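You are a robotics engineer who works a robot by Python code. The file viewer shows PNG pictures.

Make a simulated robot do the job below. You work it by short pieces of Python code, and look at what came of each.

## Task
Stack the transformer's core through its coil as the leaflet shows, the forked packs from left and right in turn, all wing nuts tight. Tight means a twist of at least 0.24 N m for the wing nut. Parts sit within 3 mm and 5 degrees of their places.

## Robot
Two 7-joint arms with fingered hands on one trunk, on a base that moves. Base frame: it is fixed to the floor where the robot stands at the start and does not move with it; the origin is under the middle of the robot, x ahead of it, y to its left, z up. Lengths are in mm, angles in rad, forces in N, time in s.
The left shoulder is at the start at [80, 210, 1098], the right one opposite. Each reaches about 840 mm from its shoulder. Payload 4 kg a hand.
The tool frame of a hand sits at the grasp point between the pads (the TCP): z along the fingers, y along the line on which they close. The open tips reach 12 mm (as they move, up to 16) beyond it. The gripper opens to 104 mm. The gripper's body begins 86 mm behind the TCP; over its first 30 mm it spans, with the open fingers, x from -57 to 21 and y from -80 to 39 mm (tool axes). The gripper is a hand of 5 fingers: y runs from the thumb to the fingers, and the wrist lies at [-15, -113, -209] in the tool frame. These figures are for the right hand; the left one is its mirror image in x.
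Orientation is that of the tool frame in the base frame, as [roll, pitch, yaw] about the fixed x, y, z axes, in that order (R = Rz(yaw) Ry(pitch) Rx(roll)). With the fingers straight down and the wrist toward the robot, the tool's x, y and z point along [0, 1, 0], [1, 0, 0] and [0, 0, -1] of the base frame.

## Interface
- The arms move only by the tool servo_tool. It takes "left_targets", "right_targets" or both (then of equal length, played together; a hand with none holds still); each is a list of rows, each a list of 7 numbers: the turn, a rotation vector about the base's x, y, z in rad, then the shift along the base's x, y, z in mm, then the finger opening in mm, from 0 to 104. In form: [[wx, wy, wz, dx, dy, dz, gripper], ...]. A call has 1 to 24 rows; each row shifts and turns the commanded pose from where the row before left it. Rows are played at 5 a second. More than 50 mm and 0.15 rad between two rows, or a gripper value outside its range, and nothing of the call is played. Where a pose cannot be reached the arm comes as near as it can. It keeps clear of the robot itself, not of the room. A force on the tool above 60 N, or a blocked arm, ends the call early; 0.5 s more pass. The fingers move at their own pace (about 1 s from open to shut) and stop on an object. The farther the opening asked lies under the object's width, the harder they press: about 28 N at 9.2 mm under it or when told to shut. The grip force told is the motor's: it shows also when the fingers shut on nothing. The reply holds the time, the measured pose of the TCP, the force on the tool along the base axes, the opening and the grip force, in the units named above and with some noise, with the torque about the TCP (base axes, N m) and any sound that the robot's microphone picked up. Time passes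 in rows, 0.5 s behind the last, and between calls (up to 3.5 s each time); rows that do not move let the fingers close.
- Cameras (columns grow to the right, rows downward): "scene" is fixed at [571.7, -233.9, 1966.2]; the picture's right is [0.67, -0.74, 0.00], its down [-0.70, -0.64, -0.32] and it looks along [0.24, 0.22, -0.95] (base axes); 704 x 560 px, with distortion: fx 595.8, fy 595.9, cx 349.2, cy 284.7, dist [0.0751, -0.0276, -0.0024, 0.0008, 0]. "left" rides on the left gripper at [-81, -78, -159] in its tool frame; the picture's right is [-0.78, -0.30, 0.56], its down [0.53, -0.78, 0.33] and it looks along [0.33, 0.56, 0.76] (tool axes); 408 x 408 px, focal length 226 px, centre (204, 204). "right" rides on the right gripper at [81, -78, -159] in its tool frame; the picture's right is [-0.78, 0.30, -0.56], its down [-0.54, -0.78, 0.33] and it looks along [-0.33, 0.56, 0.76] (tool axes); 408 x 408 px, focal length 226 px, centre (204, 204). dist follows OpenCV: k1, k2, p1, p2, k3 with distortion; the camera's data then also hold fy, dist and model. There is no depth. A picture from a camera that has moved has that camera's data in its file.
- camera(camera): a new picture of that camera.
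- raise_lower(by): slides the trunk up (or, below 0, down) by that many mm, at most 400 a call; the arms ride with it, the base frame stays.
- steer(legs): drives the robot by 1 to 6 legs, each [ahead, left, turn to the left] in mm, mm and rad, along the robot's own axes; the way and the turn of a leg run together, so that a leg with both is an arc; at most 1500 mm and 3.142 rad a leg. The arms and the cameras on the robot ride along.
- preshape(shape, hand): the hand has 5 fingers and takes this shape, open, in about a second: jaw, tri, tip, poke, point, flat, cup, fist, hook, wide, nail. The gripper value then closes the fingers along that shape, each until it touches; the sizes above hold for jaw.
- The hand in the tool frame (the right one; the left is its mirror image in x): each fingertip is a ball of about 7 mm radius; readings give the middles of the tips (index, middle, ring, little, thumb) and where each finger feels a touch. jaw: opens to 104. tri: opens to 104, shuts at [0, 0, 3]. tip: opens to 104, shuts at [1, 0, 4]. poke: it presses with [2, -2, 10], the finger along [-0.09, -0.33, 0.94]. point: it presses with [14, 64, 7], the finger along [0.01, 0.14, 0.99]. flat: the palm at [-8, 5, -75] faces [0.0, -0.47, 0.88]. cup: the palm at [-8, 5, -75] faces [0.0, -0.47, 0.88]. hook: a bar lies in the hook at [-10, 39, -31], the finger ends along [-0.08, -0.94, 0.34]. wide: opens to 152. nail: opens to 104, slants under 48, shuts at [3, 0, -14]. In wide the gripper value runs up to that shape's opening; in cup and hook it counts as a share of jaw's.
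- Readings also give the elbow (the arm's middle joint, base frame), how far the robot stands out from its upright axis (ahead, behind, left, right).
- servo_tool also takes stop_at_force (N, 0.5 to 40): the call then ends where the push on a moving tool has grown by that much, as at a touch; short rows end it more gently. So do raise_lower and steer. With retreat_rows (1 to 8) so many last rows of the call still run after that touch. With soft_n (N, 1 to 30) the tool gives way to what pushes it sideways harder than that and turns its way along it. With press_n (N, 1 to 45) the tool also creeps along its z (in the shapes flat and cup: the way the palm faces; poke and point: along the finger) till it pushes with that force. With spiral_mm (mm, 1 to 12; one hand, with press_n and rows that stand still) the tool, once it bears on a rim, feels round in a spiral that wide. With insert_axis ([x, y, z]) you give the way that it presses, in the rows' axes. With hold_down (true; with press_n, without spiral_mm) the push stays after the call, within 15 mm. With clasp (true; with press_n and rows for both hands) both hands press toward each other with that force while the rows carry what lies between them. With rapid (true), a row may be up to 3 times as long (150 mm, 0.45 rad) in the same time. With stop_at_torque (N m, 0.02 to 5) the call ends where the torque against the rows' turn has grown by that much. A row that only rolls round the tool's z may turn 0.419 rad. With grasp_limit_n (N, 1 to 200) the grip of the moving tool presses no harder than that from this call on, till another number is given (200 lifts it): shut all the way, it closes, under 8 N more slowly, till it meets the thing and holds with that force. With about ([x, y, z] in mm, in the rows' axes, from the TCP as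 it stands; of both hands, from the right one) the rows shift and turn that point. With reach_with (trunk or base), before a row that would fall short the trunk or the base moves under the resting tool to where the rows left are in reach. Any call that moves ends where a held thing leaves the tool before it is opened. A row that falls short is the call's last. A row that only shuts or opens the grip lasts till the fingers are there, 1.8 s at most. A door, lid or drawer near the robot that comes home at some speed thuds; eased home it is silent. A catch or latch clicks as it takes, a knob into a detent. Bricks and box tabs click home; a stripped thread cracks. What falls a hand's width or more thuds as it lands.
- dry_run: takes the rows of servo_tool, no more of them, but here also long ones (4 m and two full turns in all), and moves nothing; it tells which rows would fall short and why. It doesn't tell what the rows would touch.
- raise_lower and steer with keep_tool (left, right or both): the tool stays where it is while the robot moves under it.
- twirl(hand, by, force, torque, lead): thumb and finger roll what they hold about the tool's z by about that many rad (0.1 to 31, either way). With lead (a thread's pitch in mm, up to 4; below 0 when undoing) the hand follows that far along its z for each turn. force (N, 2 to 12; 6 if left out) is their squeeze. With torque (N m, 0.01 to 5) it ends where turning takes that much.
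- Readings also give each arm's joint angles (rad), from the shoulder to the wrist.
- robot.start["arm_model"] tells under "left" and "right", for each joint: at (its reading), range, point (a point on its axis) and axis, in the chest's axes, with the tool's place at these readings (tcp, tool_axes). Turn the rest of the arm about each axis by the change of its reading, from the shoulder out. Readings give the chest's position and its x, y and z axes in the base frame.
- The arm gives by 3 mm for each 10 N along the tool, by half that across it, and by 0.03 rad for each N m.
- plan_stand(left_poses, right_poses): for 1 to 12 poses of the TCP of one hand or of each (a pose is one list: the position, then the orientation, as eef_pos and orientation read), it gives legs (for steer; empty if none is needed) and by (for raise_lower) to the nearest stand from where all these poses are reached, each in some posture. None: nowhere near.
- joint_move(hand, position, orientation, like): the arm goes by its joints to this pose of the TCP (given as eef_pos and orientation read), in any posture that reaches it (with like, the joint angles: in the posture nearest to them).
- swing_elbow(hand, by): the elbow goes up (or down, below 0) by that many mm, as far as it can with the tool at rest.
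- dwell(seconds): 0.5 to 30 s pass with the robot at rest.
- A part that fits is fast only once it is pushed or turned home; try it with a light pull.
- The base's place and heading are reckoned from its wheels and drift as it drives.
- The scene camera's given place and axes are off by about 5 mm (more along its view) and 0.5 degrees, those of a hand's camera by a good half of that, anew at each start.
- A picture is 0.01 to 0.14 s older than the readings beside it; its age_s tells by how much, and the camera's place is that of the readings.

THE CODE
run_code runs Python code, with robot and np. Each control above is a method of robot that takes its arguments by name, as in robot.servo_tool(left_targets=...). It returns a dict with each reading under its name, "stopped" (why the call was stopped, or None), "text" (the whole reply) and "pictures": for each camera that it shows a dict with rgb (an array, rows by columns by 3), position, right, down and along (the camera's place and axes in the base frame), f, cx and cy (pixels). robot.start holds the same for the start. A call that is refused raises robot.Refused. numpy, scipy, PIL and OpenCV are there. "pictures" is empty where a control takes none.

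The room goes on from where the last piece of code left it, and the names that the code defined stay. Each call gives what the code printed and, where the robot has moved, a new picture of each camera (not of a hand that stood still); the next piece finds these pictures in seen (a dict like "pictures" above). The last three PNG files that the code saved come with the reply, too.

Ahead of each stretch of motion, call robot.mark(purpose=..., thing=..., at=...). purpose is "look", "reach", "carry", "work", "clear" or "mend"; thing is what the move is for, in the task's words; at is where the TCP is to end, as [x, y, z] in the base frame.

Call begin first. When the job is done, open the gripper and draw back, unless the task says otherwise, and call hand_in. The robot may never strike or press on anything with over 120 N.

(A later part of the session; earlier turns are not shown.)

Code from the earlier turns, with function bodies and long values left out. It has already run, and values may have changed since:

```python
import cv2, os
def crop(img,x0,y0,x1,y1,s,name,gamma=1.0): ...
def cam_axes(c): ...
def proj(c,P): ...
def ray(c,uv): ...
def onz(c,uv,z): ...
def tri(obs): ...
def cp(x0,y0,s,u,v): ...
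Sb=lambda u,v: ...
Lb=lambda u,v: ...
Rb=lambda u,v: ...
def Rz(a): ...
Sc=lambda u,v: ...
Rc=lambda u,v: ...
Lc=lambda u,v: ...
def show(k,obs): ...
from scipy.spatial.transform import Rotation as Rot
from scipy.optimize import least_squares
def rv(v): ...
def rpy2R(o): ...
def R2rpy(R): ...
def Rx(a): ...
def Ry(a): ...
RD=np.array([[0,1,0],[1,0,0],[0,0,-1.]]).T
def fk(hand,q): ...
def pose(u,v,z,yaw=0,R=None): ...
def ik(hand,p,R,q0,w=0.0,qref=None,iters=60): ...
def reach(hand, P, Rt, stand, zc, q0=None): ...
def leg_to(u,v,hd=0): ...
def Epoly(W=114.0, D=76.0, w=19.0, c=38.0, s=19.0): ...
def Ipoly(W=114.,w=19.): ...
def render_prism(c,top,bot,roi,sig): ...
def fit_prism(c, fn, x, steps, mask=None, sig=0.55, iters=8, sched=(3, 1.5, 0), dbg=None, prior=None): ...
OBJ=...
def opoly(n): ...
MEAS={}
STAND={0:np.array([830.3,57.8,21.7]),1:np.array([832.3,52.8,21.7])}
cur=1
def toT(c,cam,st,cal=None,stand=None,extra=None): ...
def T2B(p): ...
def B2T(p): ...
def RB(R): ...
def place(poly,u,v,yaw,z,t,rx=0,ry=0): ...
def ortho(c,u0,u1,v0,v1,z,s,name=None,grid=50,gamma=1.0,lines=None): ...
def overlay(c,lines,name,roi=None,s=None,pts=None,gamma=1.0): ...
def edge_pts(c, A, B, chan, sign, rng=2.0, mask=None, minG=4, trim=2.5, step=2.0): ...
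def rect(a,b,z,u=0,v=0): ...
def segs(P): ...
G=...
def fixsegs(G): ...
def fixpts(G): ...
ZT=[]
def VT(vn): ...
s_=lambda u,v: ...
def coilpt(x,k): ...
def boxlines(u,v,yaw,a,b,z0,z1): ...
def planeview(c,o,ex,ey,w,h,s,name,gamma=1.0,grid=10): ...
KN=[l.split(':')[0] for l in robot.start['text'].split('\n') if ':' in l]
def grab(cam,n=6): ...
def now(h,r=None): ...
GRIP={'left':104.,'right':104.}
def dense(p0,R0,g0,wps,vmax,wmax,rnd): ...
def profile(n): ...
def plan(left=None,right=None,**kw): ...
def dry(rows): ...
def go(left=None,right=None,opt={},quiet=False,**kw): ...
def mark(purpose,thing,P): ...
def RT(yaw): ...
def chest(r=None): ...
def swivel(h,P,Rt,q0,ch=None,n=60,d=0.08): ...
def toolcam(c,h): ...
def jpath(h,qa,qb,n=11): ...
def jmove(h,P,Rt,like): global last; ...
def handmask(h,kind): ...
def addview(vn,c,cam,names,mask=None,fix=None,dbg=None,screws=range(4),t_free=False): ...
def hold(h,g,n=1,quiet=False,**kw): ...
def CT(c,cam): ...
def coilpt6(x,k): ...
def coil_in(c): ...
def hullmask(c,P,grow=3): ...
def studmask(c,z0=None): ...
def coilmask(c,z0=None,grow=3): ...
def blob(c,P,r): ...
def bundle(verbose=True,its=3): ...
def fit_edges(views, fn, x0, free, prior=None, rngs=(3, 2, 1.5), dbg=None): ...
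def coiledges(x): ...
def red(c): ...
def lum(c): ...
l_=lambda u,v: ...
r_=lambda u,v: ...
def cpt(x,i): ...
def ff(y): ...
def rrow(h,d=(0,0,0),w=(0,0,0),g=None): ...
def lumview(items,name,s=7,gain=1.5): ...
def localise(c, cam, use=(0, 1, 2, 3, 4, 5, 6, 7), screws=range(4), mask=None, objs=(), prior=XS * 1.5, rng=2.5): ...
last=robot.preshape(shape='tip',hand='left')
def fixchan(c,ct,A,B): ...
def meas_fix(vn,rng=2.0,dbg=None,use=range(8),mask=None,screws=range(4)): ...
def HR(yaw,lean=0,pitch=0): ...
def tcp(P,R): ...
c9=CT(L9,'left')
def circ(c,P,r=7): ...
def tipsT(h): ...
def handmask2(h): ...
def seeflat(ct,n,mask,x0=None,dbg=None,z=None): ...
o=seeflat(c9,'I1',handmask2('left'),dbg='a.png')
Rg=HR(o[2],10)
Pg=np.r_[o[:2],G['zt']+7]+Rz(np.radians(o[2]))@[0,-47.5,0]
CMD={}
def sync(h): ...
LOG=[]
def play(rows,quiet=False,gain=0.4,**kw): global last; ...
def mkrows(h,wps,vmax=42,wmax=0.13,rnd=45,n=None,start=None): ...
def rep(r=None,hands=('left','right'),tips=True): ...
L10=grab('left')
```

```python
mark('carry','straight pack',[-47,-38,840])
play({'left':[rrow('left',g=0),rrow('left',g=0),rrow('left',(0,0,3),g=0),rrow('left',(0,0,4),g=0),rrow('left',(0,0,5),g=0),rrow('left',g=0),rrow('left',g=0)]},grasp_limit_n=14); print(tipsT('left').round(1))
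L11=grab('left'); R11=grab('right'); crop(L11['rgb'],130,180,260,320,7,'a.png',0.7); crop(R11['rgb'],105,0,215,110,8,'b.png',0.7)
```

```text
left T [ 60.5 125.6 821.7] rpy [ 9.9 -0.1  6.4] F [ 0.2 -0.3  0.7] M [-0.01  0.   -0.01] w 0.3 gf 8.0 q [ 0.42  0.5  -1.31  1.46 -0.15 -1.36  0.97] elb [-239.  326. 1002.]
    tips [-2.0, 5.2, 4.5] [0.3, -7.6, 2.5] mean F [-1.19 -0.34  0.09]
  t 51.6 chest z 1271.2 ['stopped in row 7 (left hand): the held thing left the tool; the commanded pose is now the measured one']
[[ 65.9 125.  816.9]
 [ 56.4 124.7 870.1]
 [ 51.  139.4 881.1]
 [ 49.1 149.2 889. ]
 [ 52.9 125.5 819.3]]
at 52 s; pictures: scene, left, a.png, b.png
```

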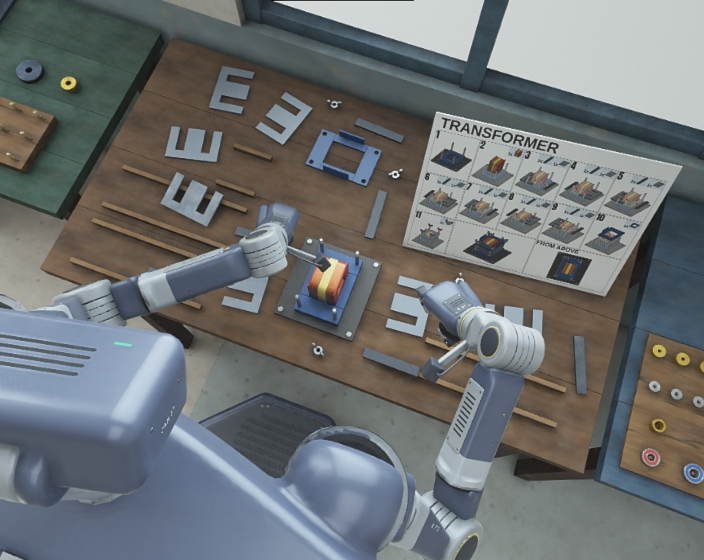

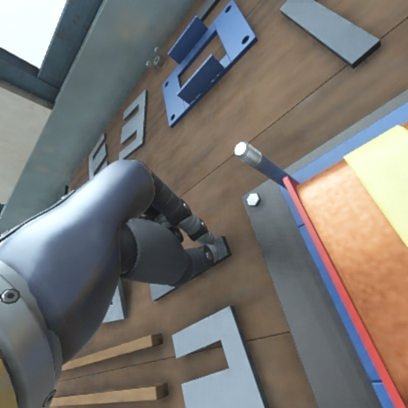

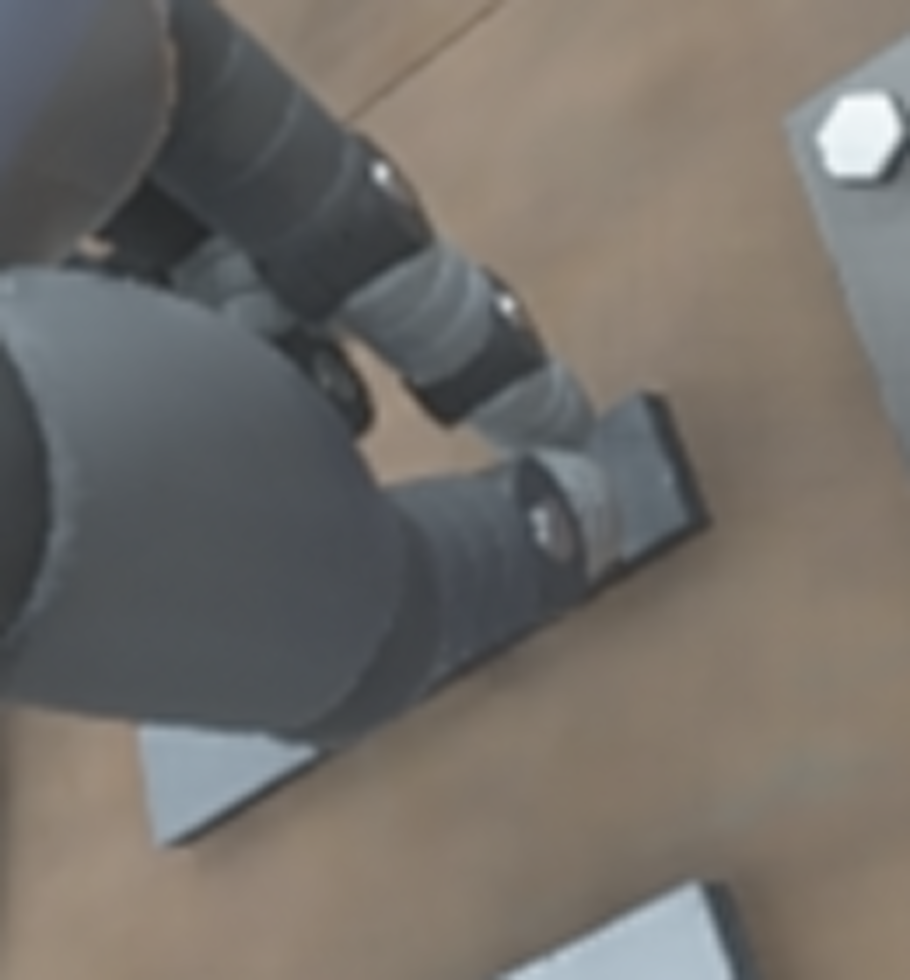

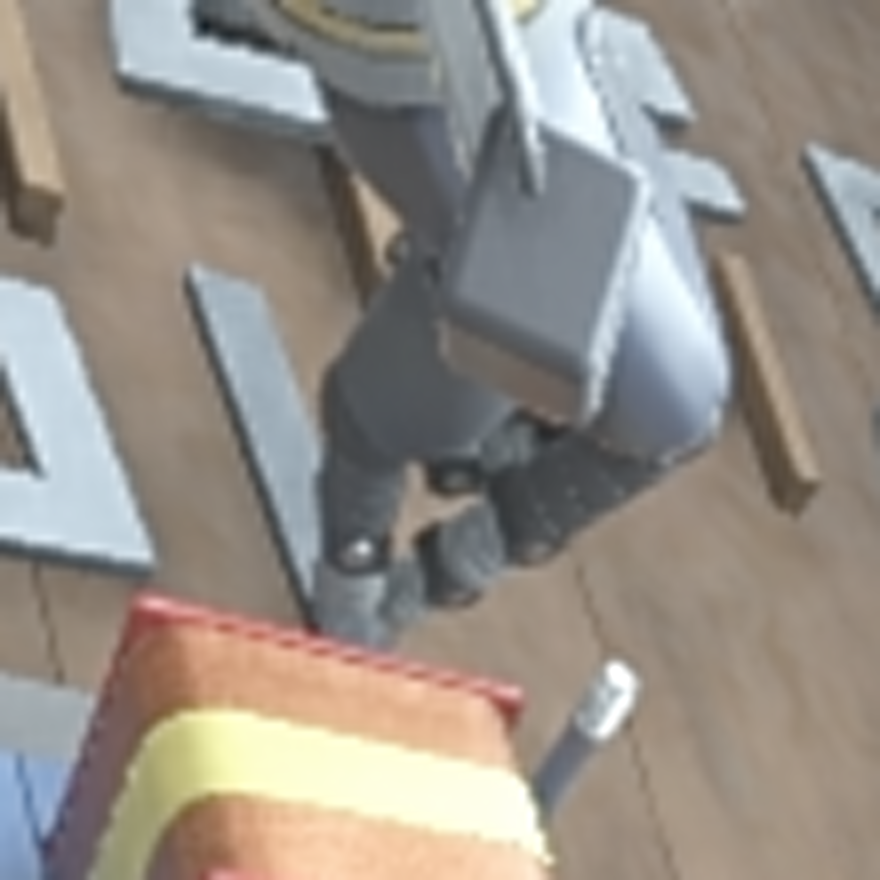

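```python
ZT.append(('zt',801.8,0.6)); bundle()
o=seeflat(CT(L11,'left'),'I1',hullmask(toolcam(L11,'left'),[[0,10,10],[0,-18,10],[0,-50,-40],[0,50,-40],[-15,0,-100],[60,0,-100],[0,-60,-100],[0,60,-100]],2)&(lum(L11)<95),dbg='a.png')
MEAS={k:v for k,v in MEAS.items()}
mark('mend','straight pack',[o[0]+5,o[1]-47,796])
last=robot.preshape(shape='nail',hand='left'); GRIP['left']=104; sync('left')
NTIP={'left':np.array([-2.5,0,-14.7]),'right':np.array([2.5,0,-14.7])}
Rg=HR(o[2]); Pg=np.r_[o[:2],G['zt']+7.5]+Rz(np.radians(o[2]))@[0,-47.5,0]
tg=Pg-Rg@NTIP['left']; print(tg)
play({'left':mkrows('left',[([tg[0],tg[1],820],Rg,29)],n=5)+[rrow('left',g=29)]}); print(last['left_fingertips'])
```

```text
scene [ 4.87 -5.64  3.31  0.35  0.07  0.2 ] +- [2.28 2.17 1.24 0.1  0.1  0.12]
left [ 1.92  1.01 -0.36  0.38  0.04  0.11] +- [0.79 0.8  0.73 0.08 0.08 0.09]
right [-0.23 -0.39  3.44 -0.04  0.15 -0.13] +- [0.78 0.86 0.77 0.08 0.08 0.09]
stand 1 [834.7   55.46  21.65] [0.78 0.8  0.11] {'zt': (802.02, 0.57), 'zb': (826.83, 0.61)}
bad {('L3', 'p2'): 0.86}
I1 seen [ 52.4  172.65   4.96] diff [-2.87 -0.33 -1.2 ] 4.9
[ 56.28831983 127.82297753 794.81637389]
  track err left [ 0.5 -0.2  0.6] [0.14 0.33 0.16]
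left T [ 56.8 127.6 820.6] rpy [0.2 0.3 5.1] F [-0.6 -0.5  0.7] M [-0.02 -0.01 -0.02] w 32.3 gf 7.6 q [ 0.63  0.39 -1.33  1.55 -0.09 -1.2   0.87] elb [-281.  330.  988.]
    tips [-1.6, 22.2, -12.9] [-2.1, -24.7, -15.2] mean F 
  t 54.2 chest z 1271.2 []
[[-1.6, 22.2, -12.9], [8.2, -3.7, -47.1], [24.5, -7.1, -56.4], [36.0, -8.6, -62.0], [-2.1, -24.7, -15.2]]
at 54 s; pictures: scene, left, a.png
```

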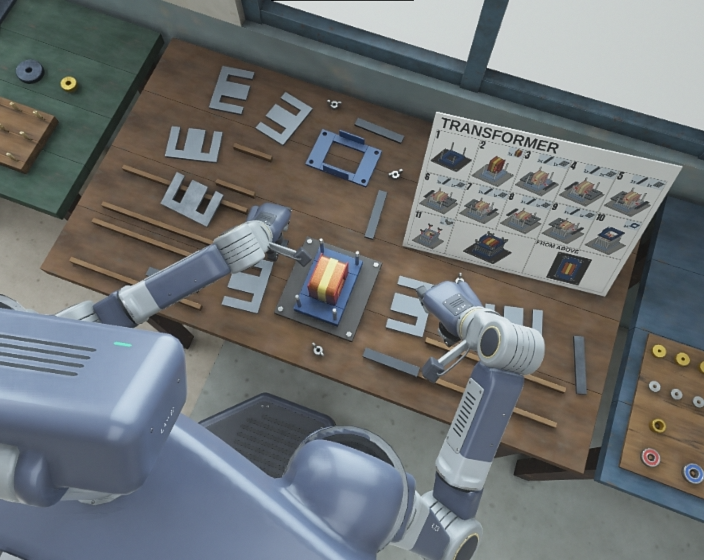

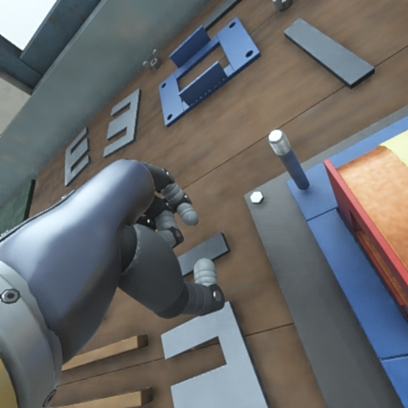

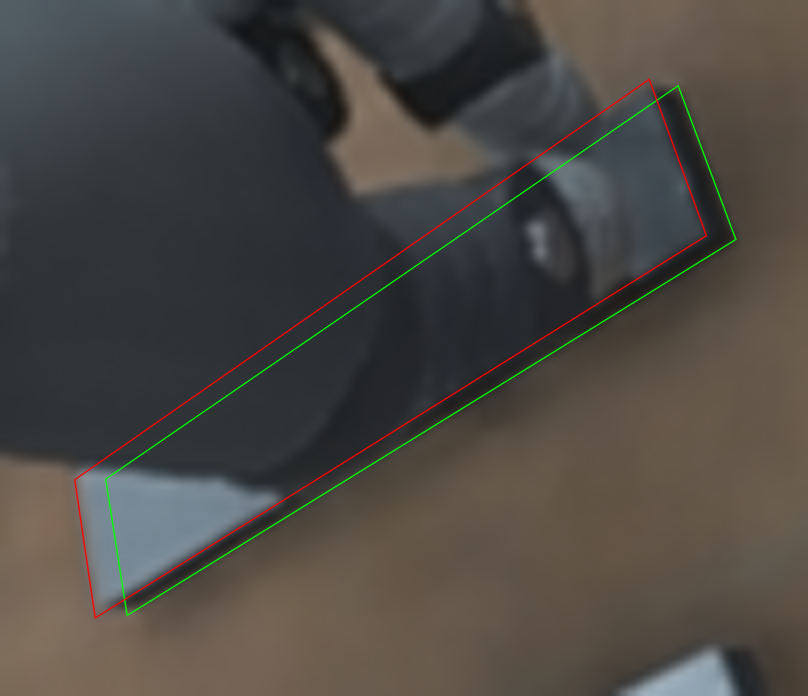

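```python
L12=grab('left'); c12=CT(L12,'left')
o=seeflat(c12,'I1',handmask('left','nail'),x0=o,dbg='a.png')
Pg=np.r_[o[:2],G['zt']+7.5]+Rz(np.radians(o[2]))@[0,-47.5,0]; tg=Pg-Rg@np.array([-2,-0.6,-14.5]); print(tg)
go(left=[(tg+[0,0,6],Rg,29)],vmax=8)
play({'left':[rrow('left',(0,0,-1.5))]*8},stop_at_force=2.0)
```

```text
I1 seen [ 54.13 172.96   4.67] diff [ 1.73  0.31 -0.29] 3.9
[ 58.41746467 127.66412613 795.01637389]
  track err left [-1.1 -1.7 -1.3] [-0.26 -0.29  0.21]
left T [ 57.3 126.  799.7] rpy [-0.3 -0.3  5.2] F [ 0.2  0.  -0.1] M [-0.01 -0.02  0.01] w 28.5 gf 0.0 q [ 0.64  0.37 -1.34  1.49 -0.13 -1.12  0.88] elb [-285.  328.  985.]
    tips [-2.1, 21.0, -14.1] [-2.6, -22.4, -15.0] mean F 
  t 55.7 chest z 1271.2 []
left T [ 59.4 126.8 795.1] rpy [-0.3 -0.3  5.2] F [ 0.1  0.3 -0.1] M [0.01 0.01 0.  ] w 28.5 gf 0.1 q [ 0.64  0.36 -1.34  1.47 -0.13 -1.11  0.89] elb [-290.  328.  988.]
    tips [-2.1, 21.0, -14.1] [-2.6, -22.4, -15.0] mean F 
  t 57.6 chest z 1271.2 ["stopped in row 7 (left hand): the force on the tool changed by as much as was asked; the commanded pose now lies on the row's line, as far along as the tool got"]
at 58 s; pictures: scene, left, a.png
```

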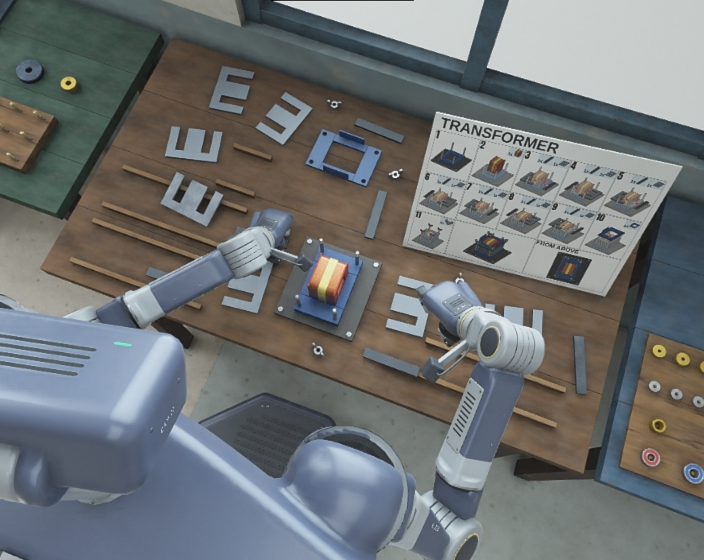

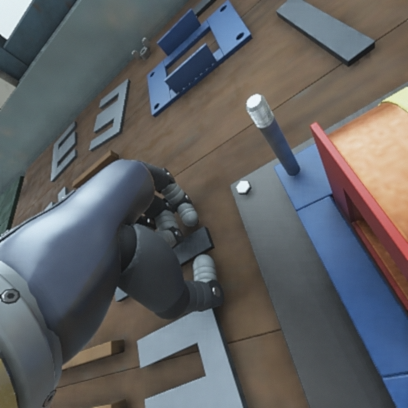

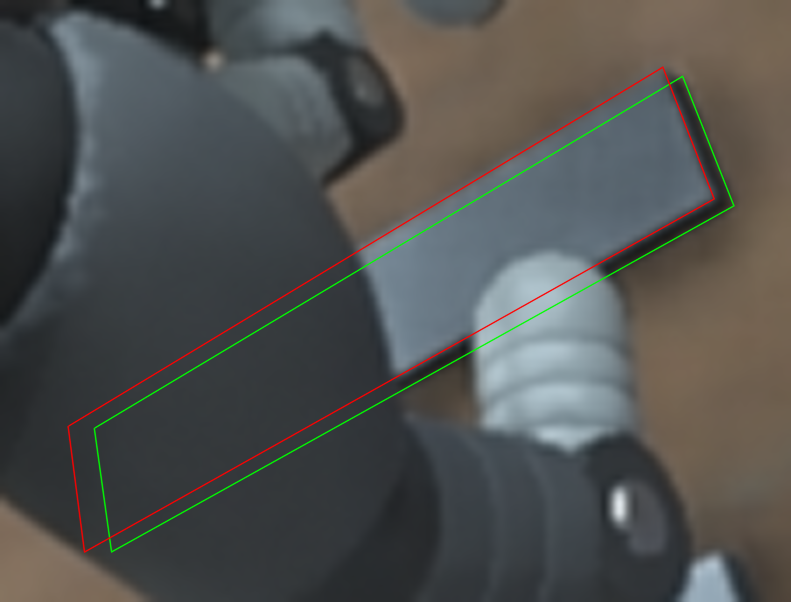

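```python
play({'left':[rrow('left',g=29)]*3},press_n=3)
play({'left':[rrow('left',g=0)]},press_n=3,grasp_limit_n=6); print(tipsT('left').round(1))
L13=grab('left'); crop(L13['rgb'],150,180,260,310,8,'a.png',0.7)
```

```text
left T [ 58.  124.9 793.4] rpy [-0.3 -0.2  5.2] F [0.6 0.1 3.3] M [ 0.03  0.1  -0.01] w 28.6 gf 0.1 q [ 0.63  0.36 -1.34  1.47 -0.13 -1.1   0.89] elb [-290.  323.  986.]
    tips [-2.1, 20.8, -14.2] [-2.6, -22.4, -15.0] mean F [ 0.83 -0.65  2.79]
  t 58.6 chest z 1271.3 ['left_touch: [[-5.5, 17.0, -5.8], -, -, -, [4.2, -48.1, -13.6]]']
left T [ 57.7 127.5 792.4] rpy [-0.3 -0.4  5.2] F [-0.2  1.5  4.2] M [-0.02  0.01  0.05] w 15.4 gf 5.8 q [ 0.64  0.36 -1.34  1.47 -0.14 -1.1   0.89] elb [-290.  326.  984.]
    tips [-2.7, 13.8, -14.2] [-3.3, -15.4, -15.1] mean F 
  t 60.3 chest z 1270.8 ['left_touch: [[-1.6, 10.3, -10.2], -, -, -, [-0.9, -9.7, -10.6]]']
[[ 71.6 126.2 806.7]
 [ 52.8 135.7 846.6]
 [ 46.5 151.4 853.7]
 [ 46.3 163.2 860.8]
 [ 42.6 122.9 807.4]]
at 60 s; pictures: scene, left, a.png
```

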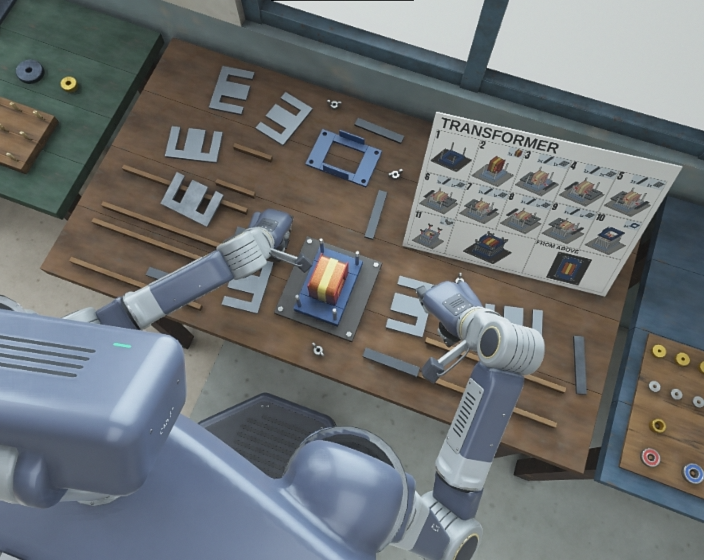

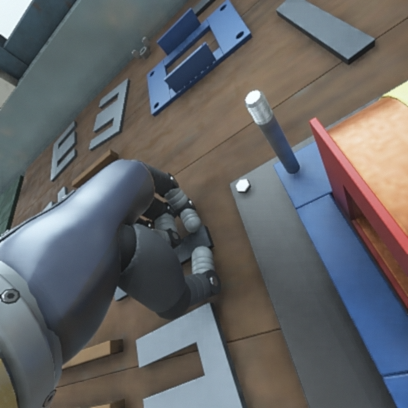

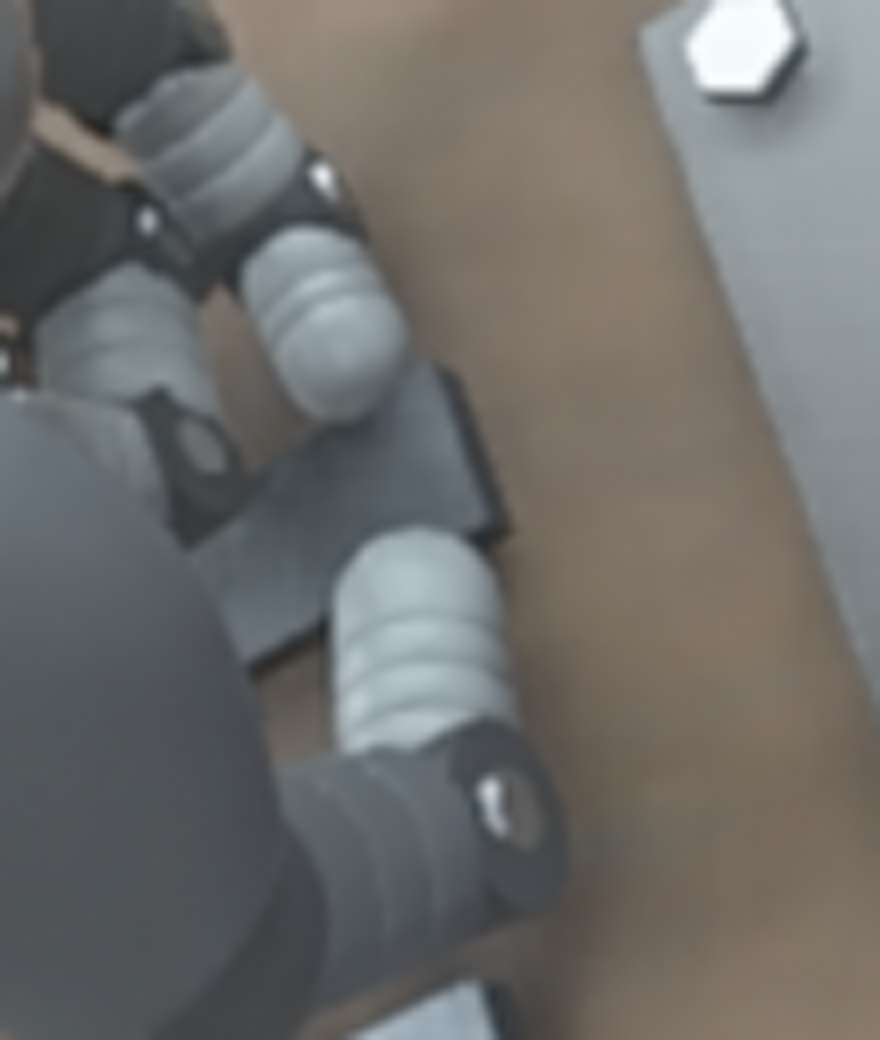

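```python
play({'left':[rrow('left',g=0),rrow('left',g=0),rrow('left',(0,0,4),g=0),rrow('left',(0,0,5),g=0),rrow('left',(0,0,5),g=0),rrow('left',g=0),rrow('left',g=0)]},grasp_limit_n=12); print(last['left_fingertips'])
L14=grab('left'); R14=grab('right'); crop(L14['rgb'],100,180,260,340,6,'a.png',0.7); crop(R14['rgb'],105,0,215,110,8,'b.png',0.7)
```

```text
track err left [ 1.2 -0.3 -1.2] [-0.01  0.11 -0.  ]
left T [ 58.9 127.2 805.2] rpy [-0.3 -0.3  5.2] F [-0.6  0.4 -0.6] M [-0.   -0.01 -0.01] w 13.2 gf 11.8 q [ 0.64  0.36 -1.33  1.5  -0.13 -1.14  0.87] elb [-289.  328.  985.]
    tips [-4.1, 13.9, -12.8] [-3.3, -15.4, -15.1] mean F [ 0.25 -0.02 -0.83]
  t 61.9 chest z 1270.5 ['left_touch: [[-0.9, 8.3, -9.4], -, -, -, [-1.1, -9.9, -9.0]]']
[[-4.1, 13.9, -12.8], [8.1, -2.0, -57.6], [24.8, -4.0, -66.2], [36.9, -4.7, -71.1], [-3.3, -15.4, -15.1]]
at 62 s; pictures: scene, left, a.png, b.png
```

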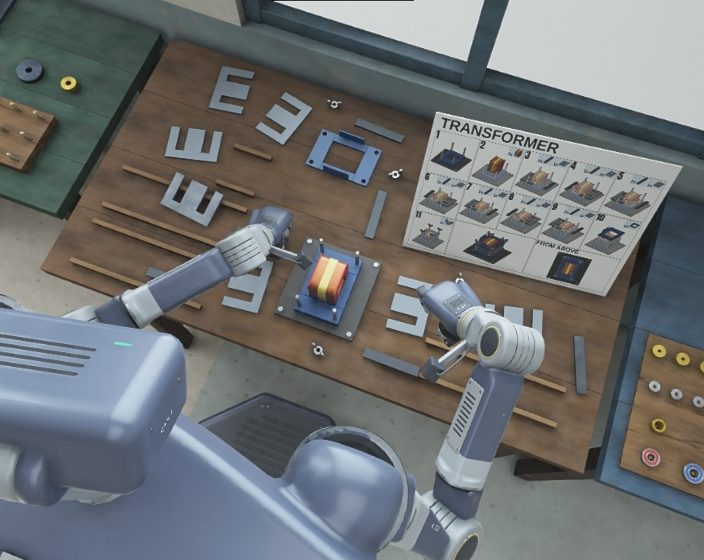

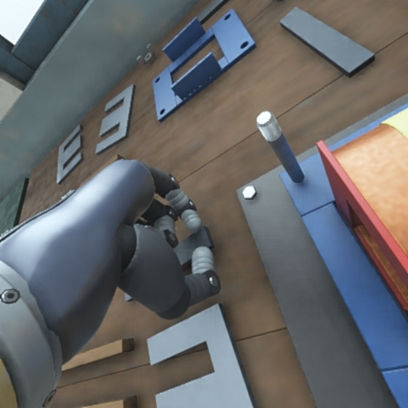

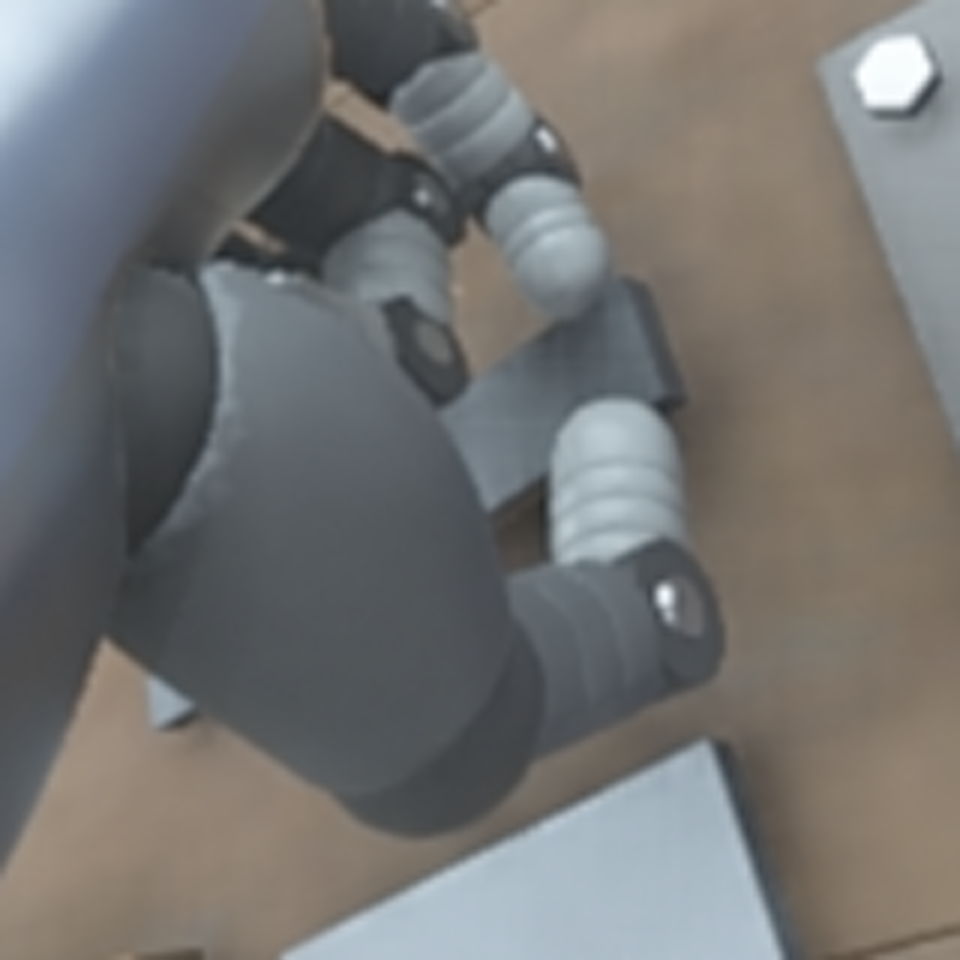

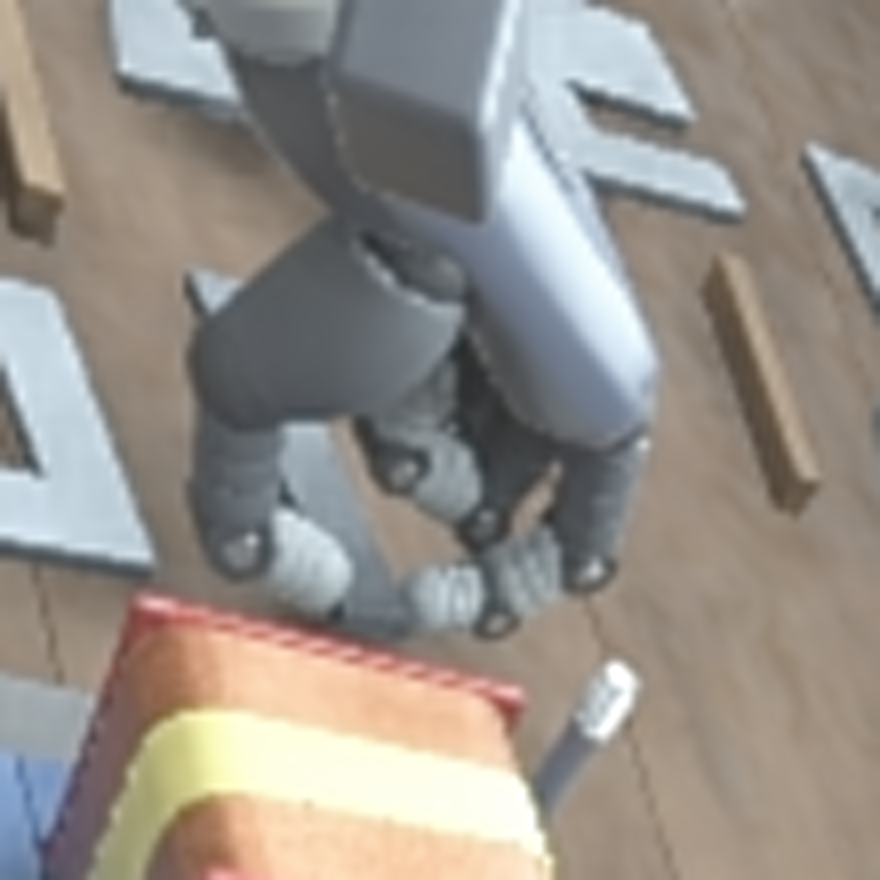

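```python
play({'left':[rrow('left',g=0),rrow('left',g=0),rrow('left',(0,0,6),g=0),rrow('left',(0,0,8),g=0),rrow('left',(0,0,6),g=0),rrow('left',g=0),rrow('left',g=0),rrow('left',g=0)]},grasp_limit_n=22); print(last['left_fingertips'])
L15=grab('left'); R15=grab('right'); crop(L15['rgb'],100,180,260,340,6,'a.png',0.7); crop(R15['rgb'],105,0,215,110,8,'b.png',0.7)
```

```text
track err left [-0.4 -1.2  0.3] [-0.07  0.12 -0.12]
left T [ 57.8 126.2 826.2] rpy [-0.3 -0.2  5.1] F [ 0.1 -0.1 -1.7] M [-0.03  0.   -0.02] w 10.8 gf 21.5 q [ 0.62  0.38 -1.31  1.56 -0.1  -1.2   0.85] elb [-284.  329.  987.]
    tips [-5.1, 12.6, -11.8] [-1.9, -16.8, -13.6] mean F [ 0.25  0.02 -0.84]
  t 63.6 chest z 1270.5 ['left_touch: [[-2.0, 9.4, -8.4], -, -, -, [-1.3, -9.4, -9.3]]']
[[-5.1, 12.6, -11.8], [8.1, -2.0, -57.6], [24.8, -4.0, -66.2], [36.9, -4.7, -71.1], [-1.9, -16.8, -13.6]]
at 64 s; pictures: scene, left, a.png, b.png
```

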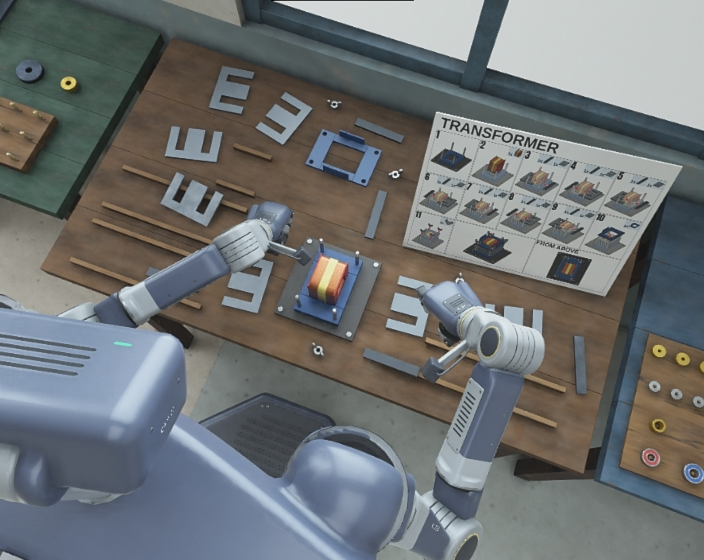

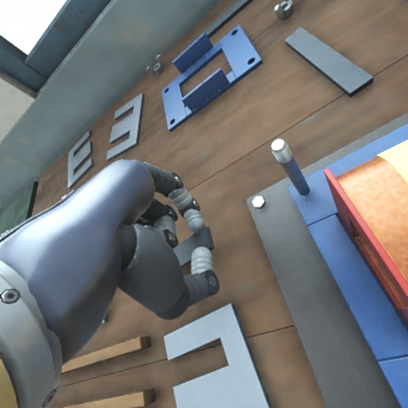

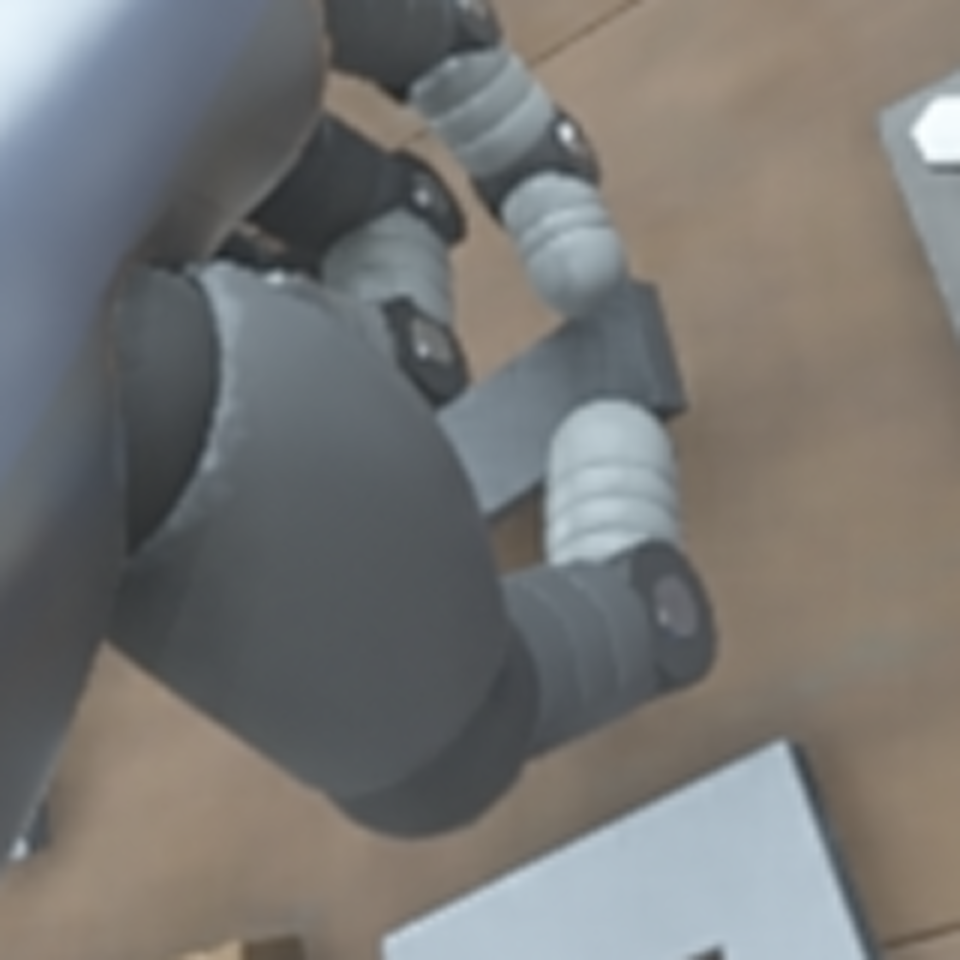

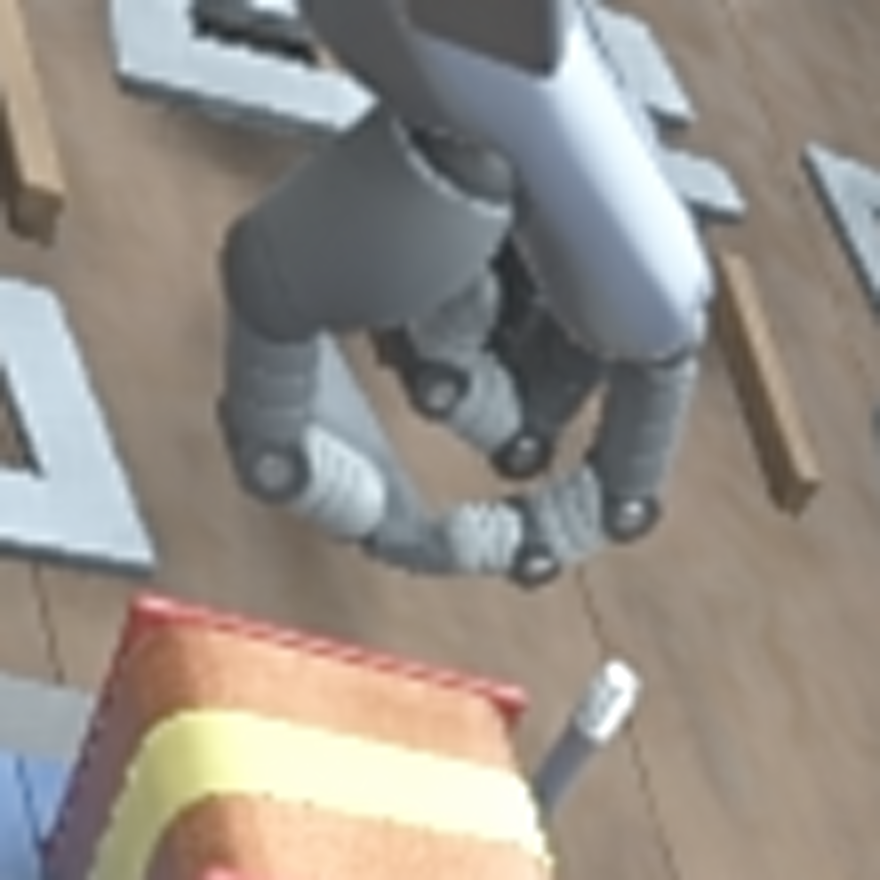

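```python
def Iedges(x,t=None):
    top,bot=place(Ipoly(),x[0],x[1],x[2],x[3],t or G['t'],x[4],x[5]); return segs(top)+segs(bot)
c15,r15=CT(L15,'left'),CT(R15,'right'); S15=grab('scene'); s15=CT(S15,'scene')
l_=lambda u,v:cp(100,180,6,u,v); r_=lambda u,v:cp(105,0,8,u,v)
def linefit(obs,fn,x0,free,prior):
    x0=np.array(x0,float)
    def res(y):
        z=x0.copy(); z[free]=y; E=fn(z); r=[]
        for c,i,p in obs:
            a,b=proj(c,np.array(E[i])); d=(b-a)/np.linalg.norm(b-a); r.append((np.array(p)-a)@np.array([d[1],-d[0]]))
        return np.r_[r,(y-x0[free])/np.array(prior)*0.3]
    s=least_squares(res,x0[free]); z=x0.copy(); z[free]=s.x; return z,s.fun.round(1)
# edges: 0 near end, 1 far-side long edge (+u), 3 robot-side long edge
obs=[(c15,1,l_(440,410)),(c15,1,l_(560,322)),(c15,3,l_(490,512)),(c15,3,l_(545,476)),(c15,0,l_(637,290)),(c15,0,l_(662,400)),(r15,1,r_(330,335)),(r15,1,r_(425,505))]
xi,e=linefit(obs,Iedges,[54,173,5,828,-7,0],list(range(6)),[5,5,5,3,20,3]); print(xi.round(1),e)
overlay(c15,[np.array(e) for e in Iedges(xi)],'a.png'); overlay(r15,[np.array(e) for e in Iedges(xi)],'b.png',roi=(105,0,215,110)); overlay(s15,[np.array(e) for e in Iedges(xi)],'c.png',roi=(210,195,320,290))
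```

```text
[ 57.3 169.7  -0.2 821.2 -14.4   1.2] [-0.3 -0.1 -0.1 -0.  -0.1  0.1  0.2  0.4  0.2 -0.2 -0.3 -0.7 -0.1  0.1]
at 64 s; pictures: a.png, b.png, c.png
```

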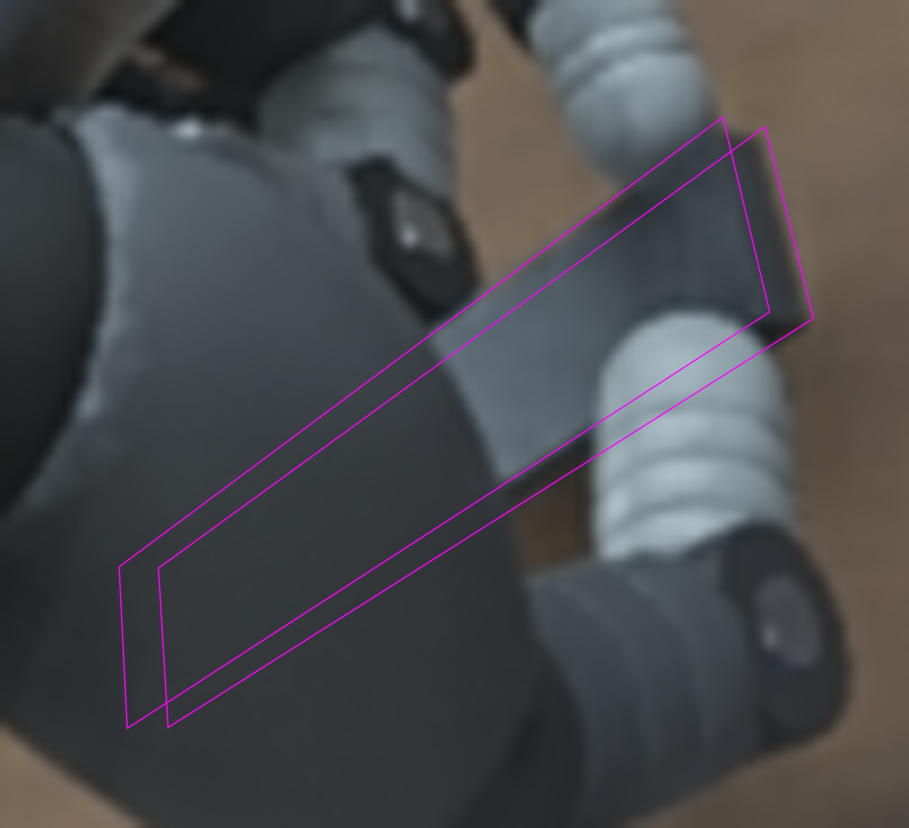

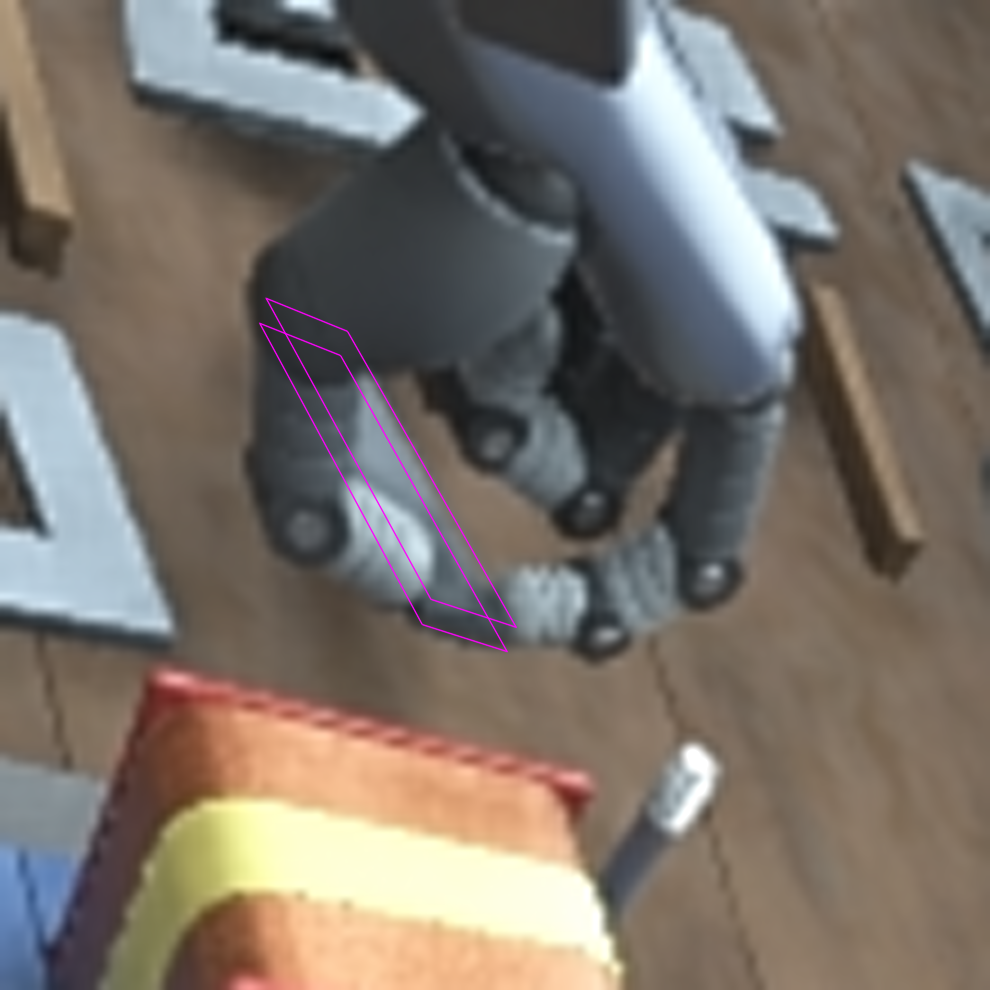

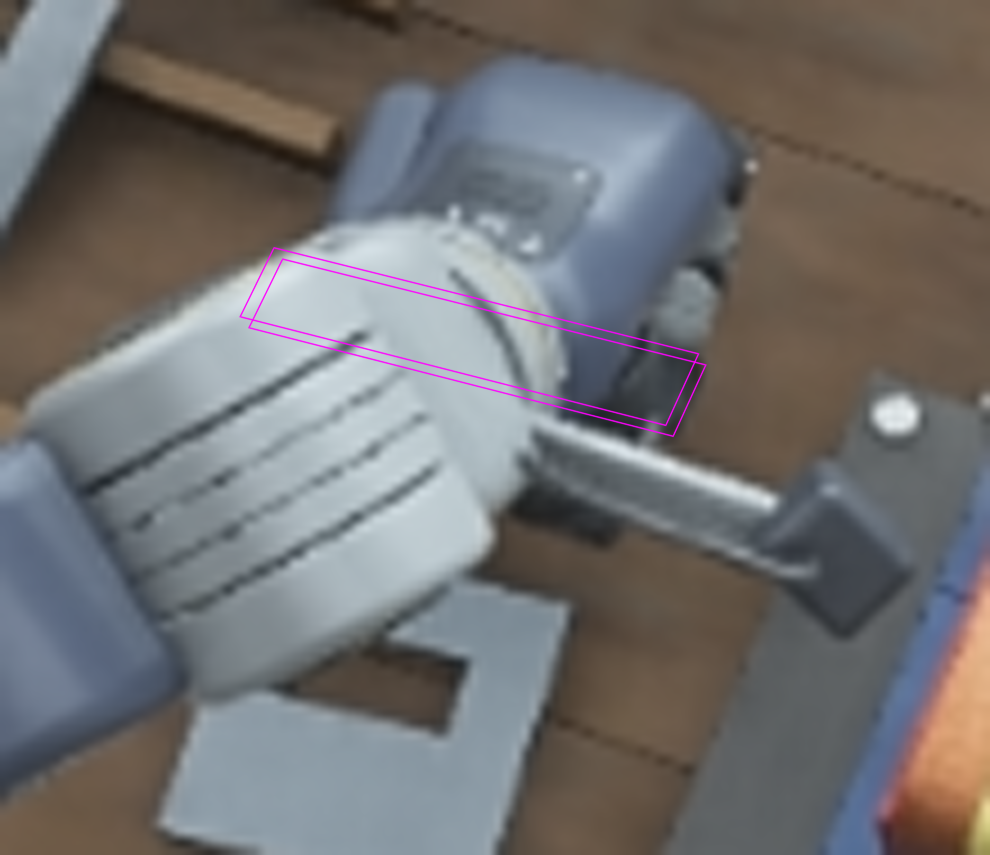

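```python
NP={'left':np.array([-3.3,-1.5,-13.0]),'right':np.array([3.3,-1.5,-13.0])}
P,Rt=CMD['left']; pin=P+Rt@NP['left']
R2_=HR(-20,14); go(left=[(pin+[0,0,45]-HR(5,7)@NP['left'],HR(5,7),0),(np.array([35,110,935])-R2_@NP['left'],R2_,0)],vmax=25,wmax=0.1)
L16=grab('left'); R16=grab('right'); crop(L16['rgb'],100,180,260,340,6,'a.png',0.7); crop(R16['rgb'],105,0,235,110,8,'b.png',0.7)
```

```text
track err left [-1.5 -0.5 -0.1] [ 0.21  0.14 -0.28]
left T [ 37.  115.  923.1] rpy [ 14.2   0.2 -20.3] F [-0.5  0.3 -1.3] M [-0.05  0.04  0.03] w 10.2 gf 22.0 q [ 0.58  0.59 -1.37  1.83  0.08 -1.46  0.47] elb [-234.  357. 1016.]
    tips [-2.3, 11.9, -13.3] [-3.7, -15.4, -12.8] mean F 
  t 65.7 chest z 1270.5 ['left_touch: [[-0.8, 7.5, -7.6], -, -, -, [-1.5, -11.4, -7.2]]']
at 66 s; pictures: scene, left, a.png, b.png
```

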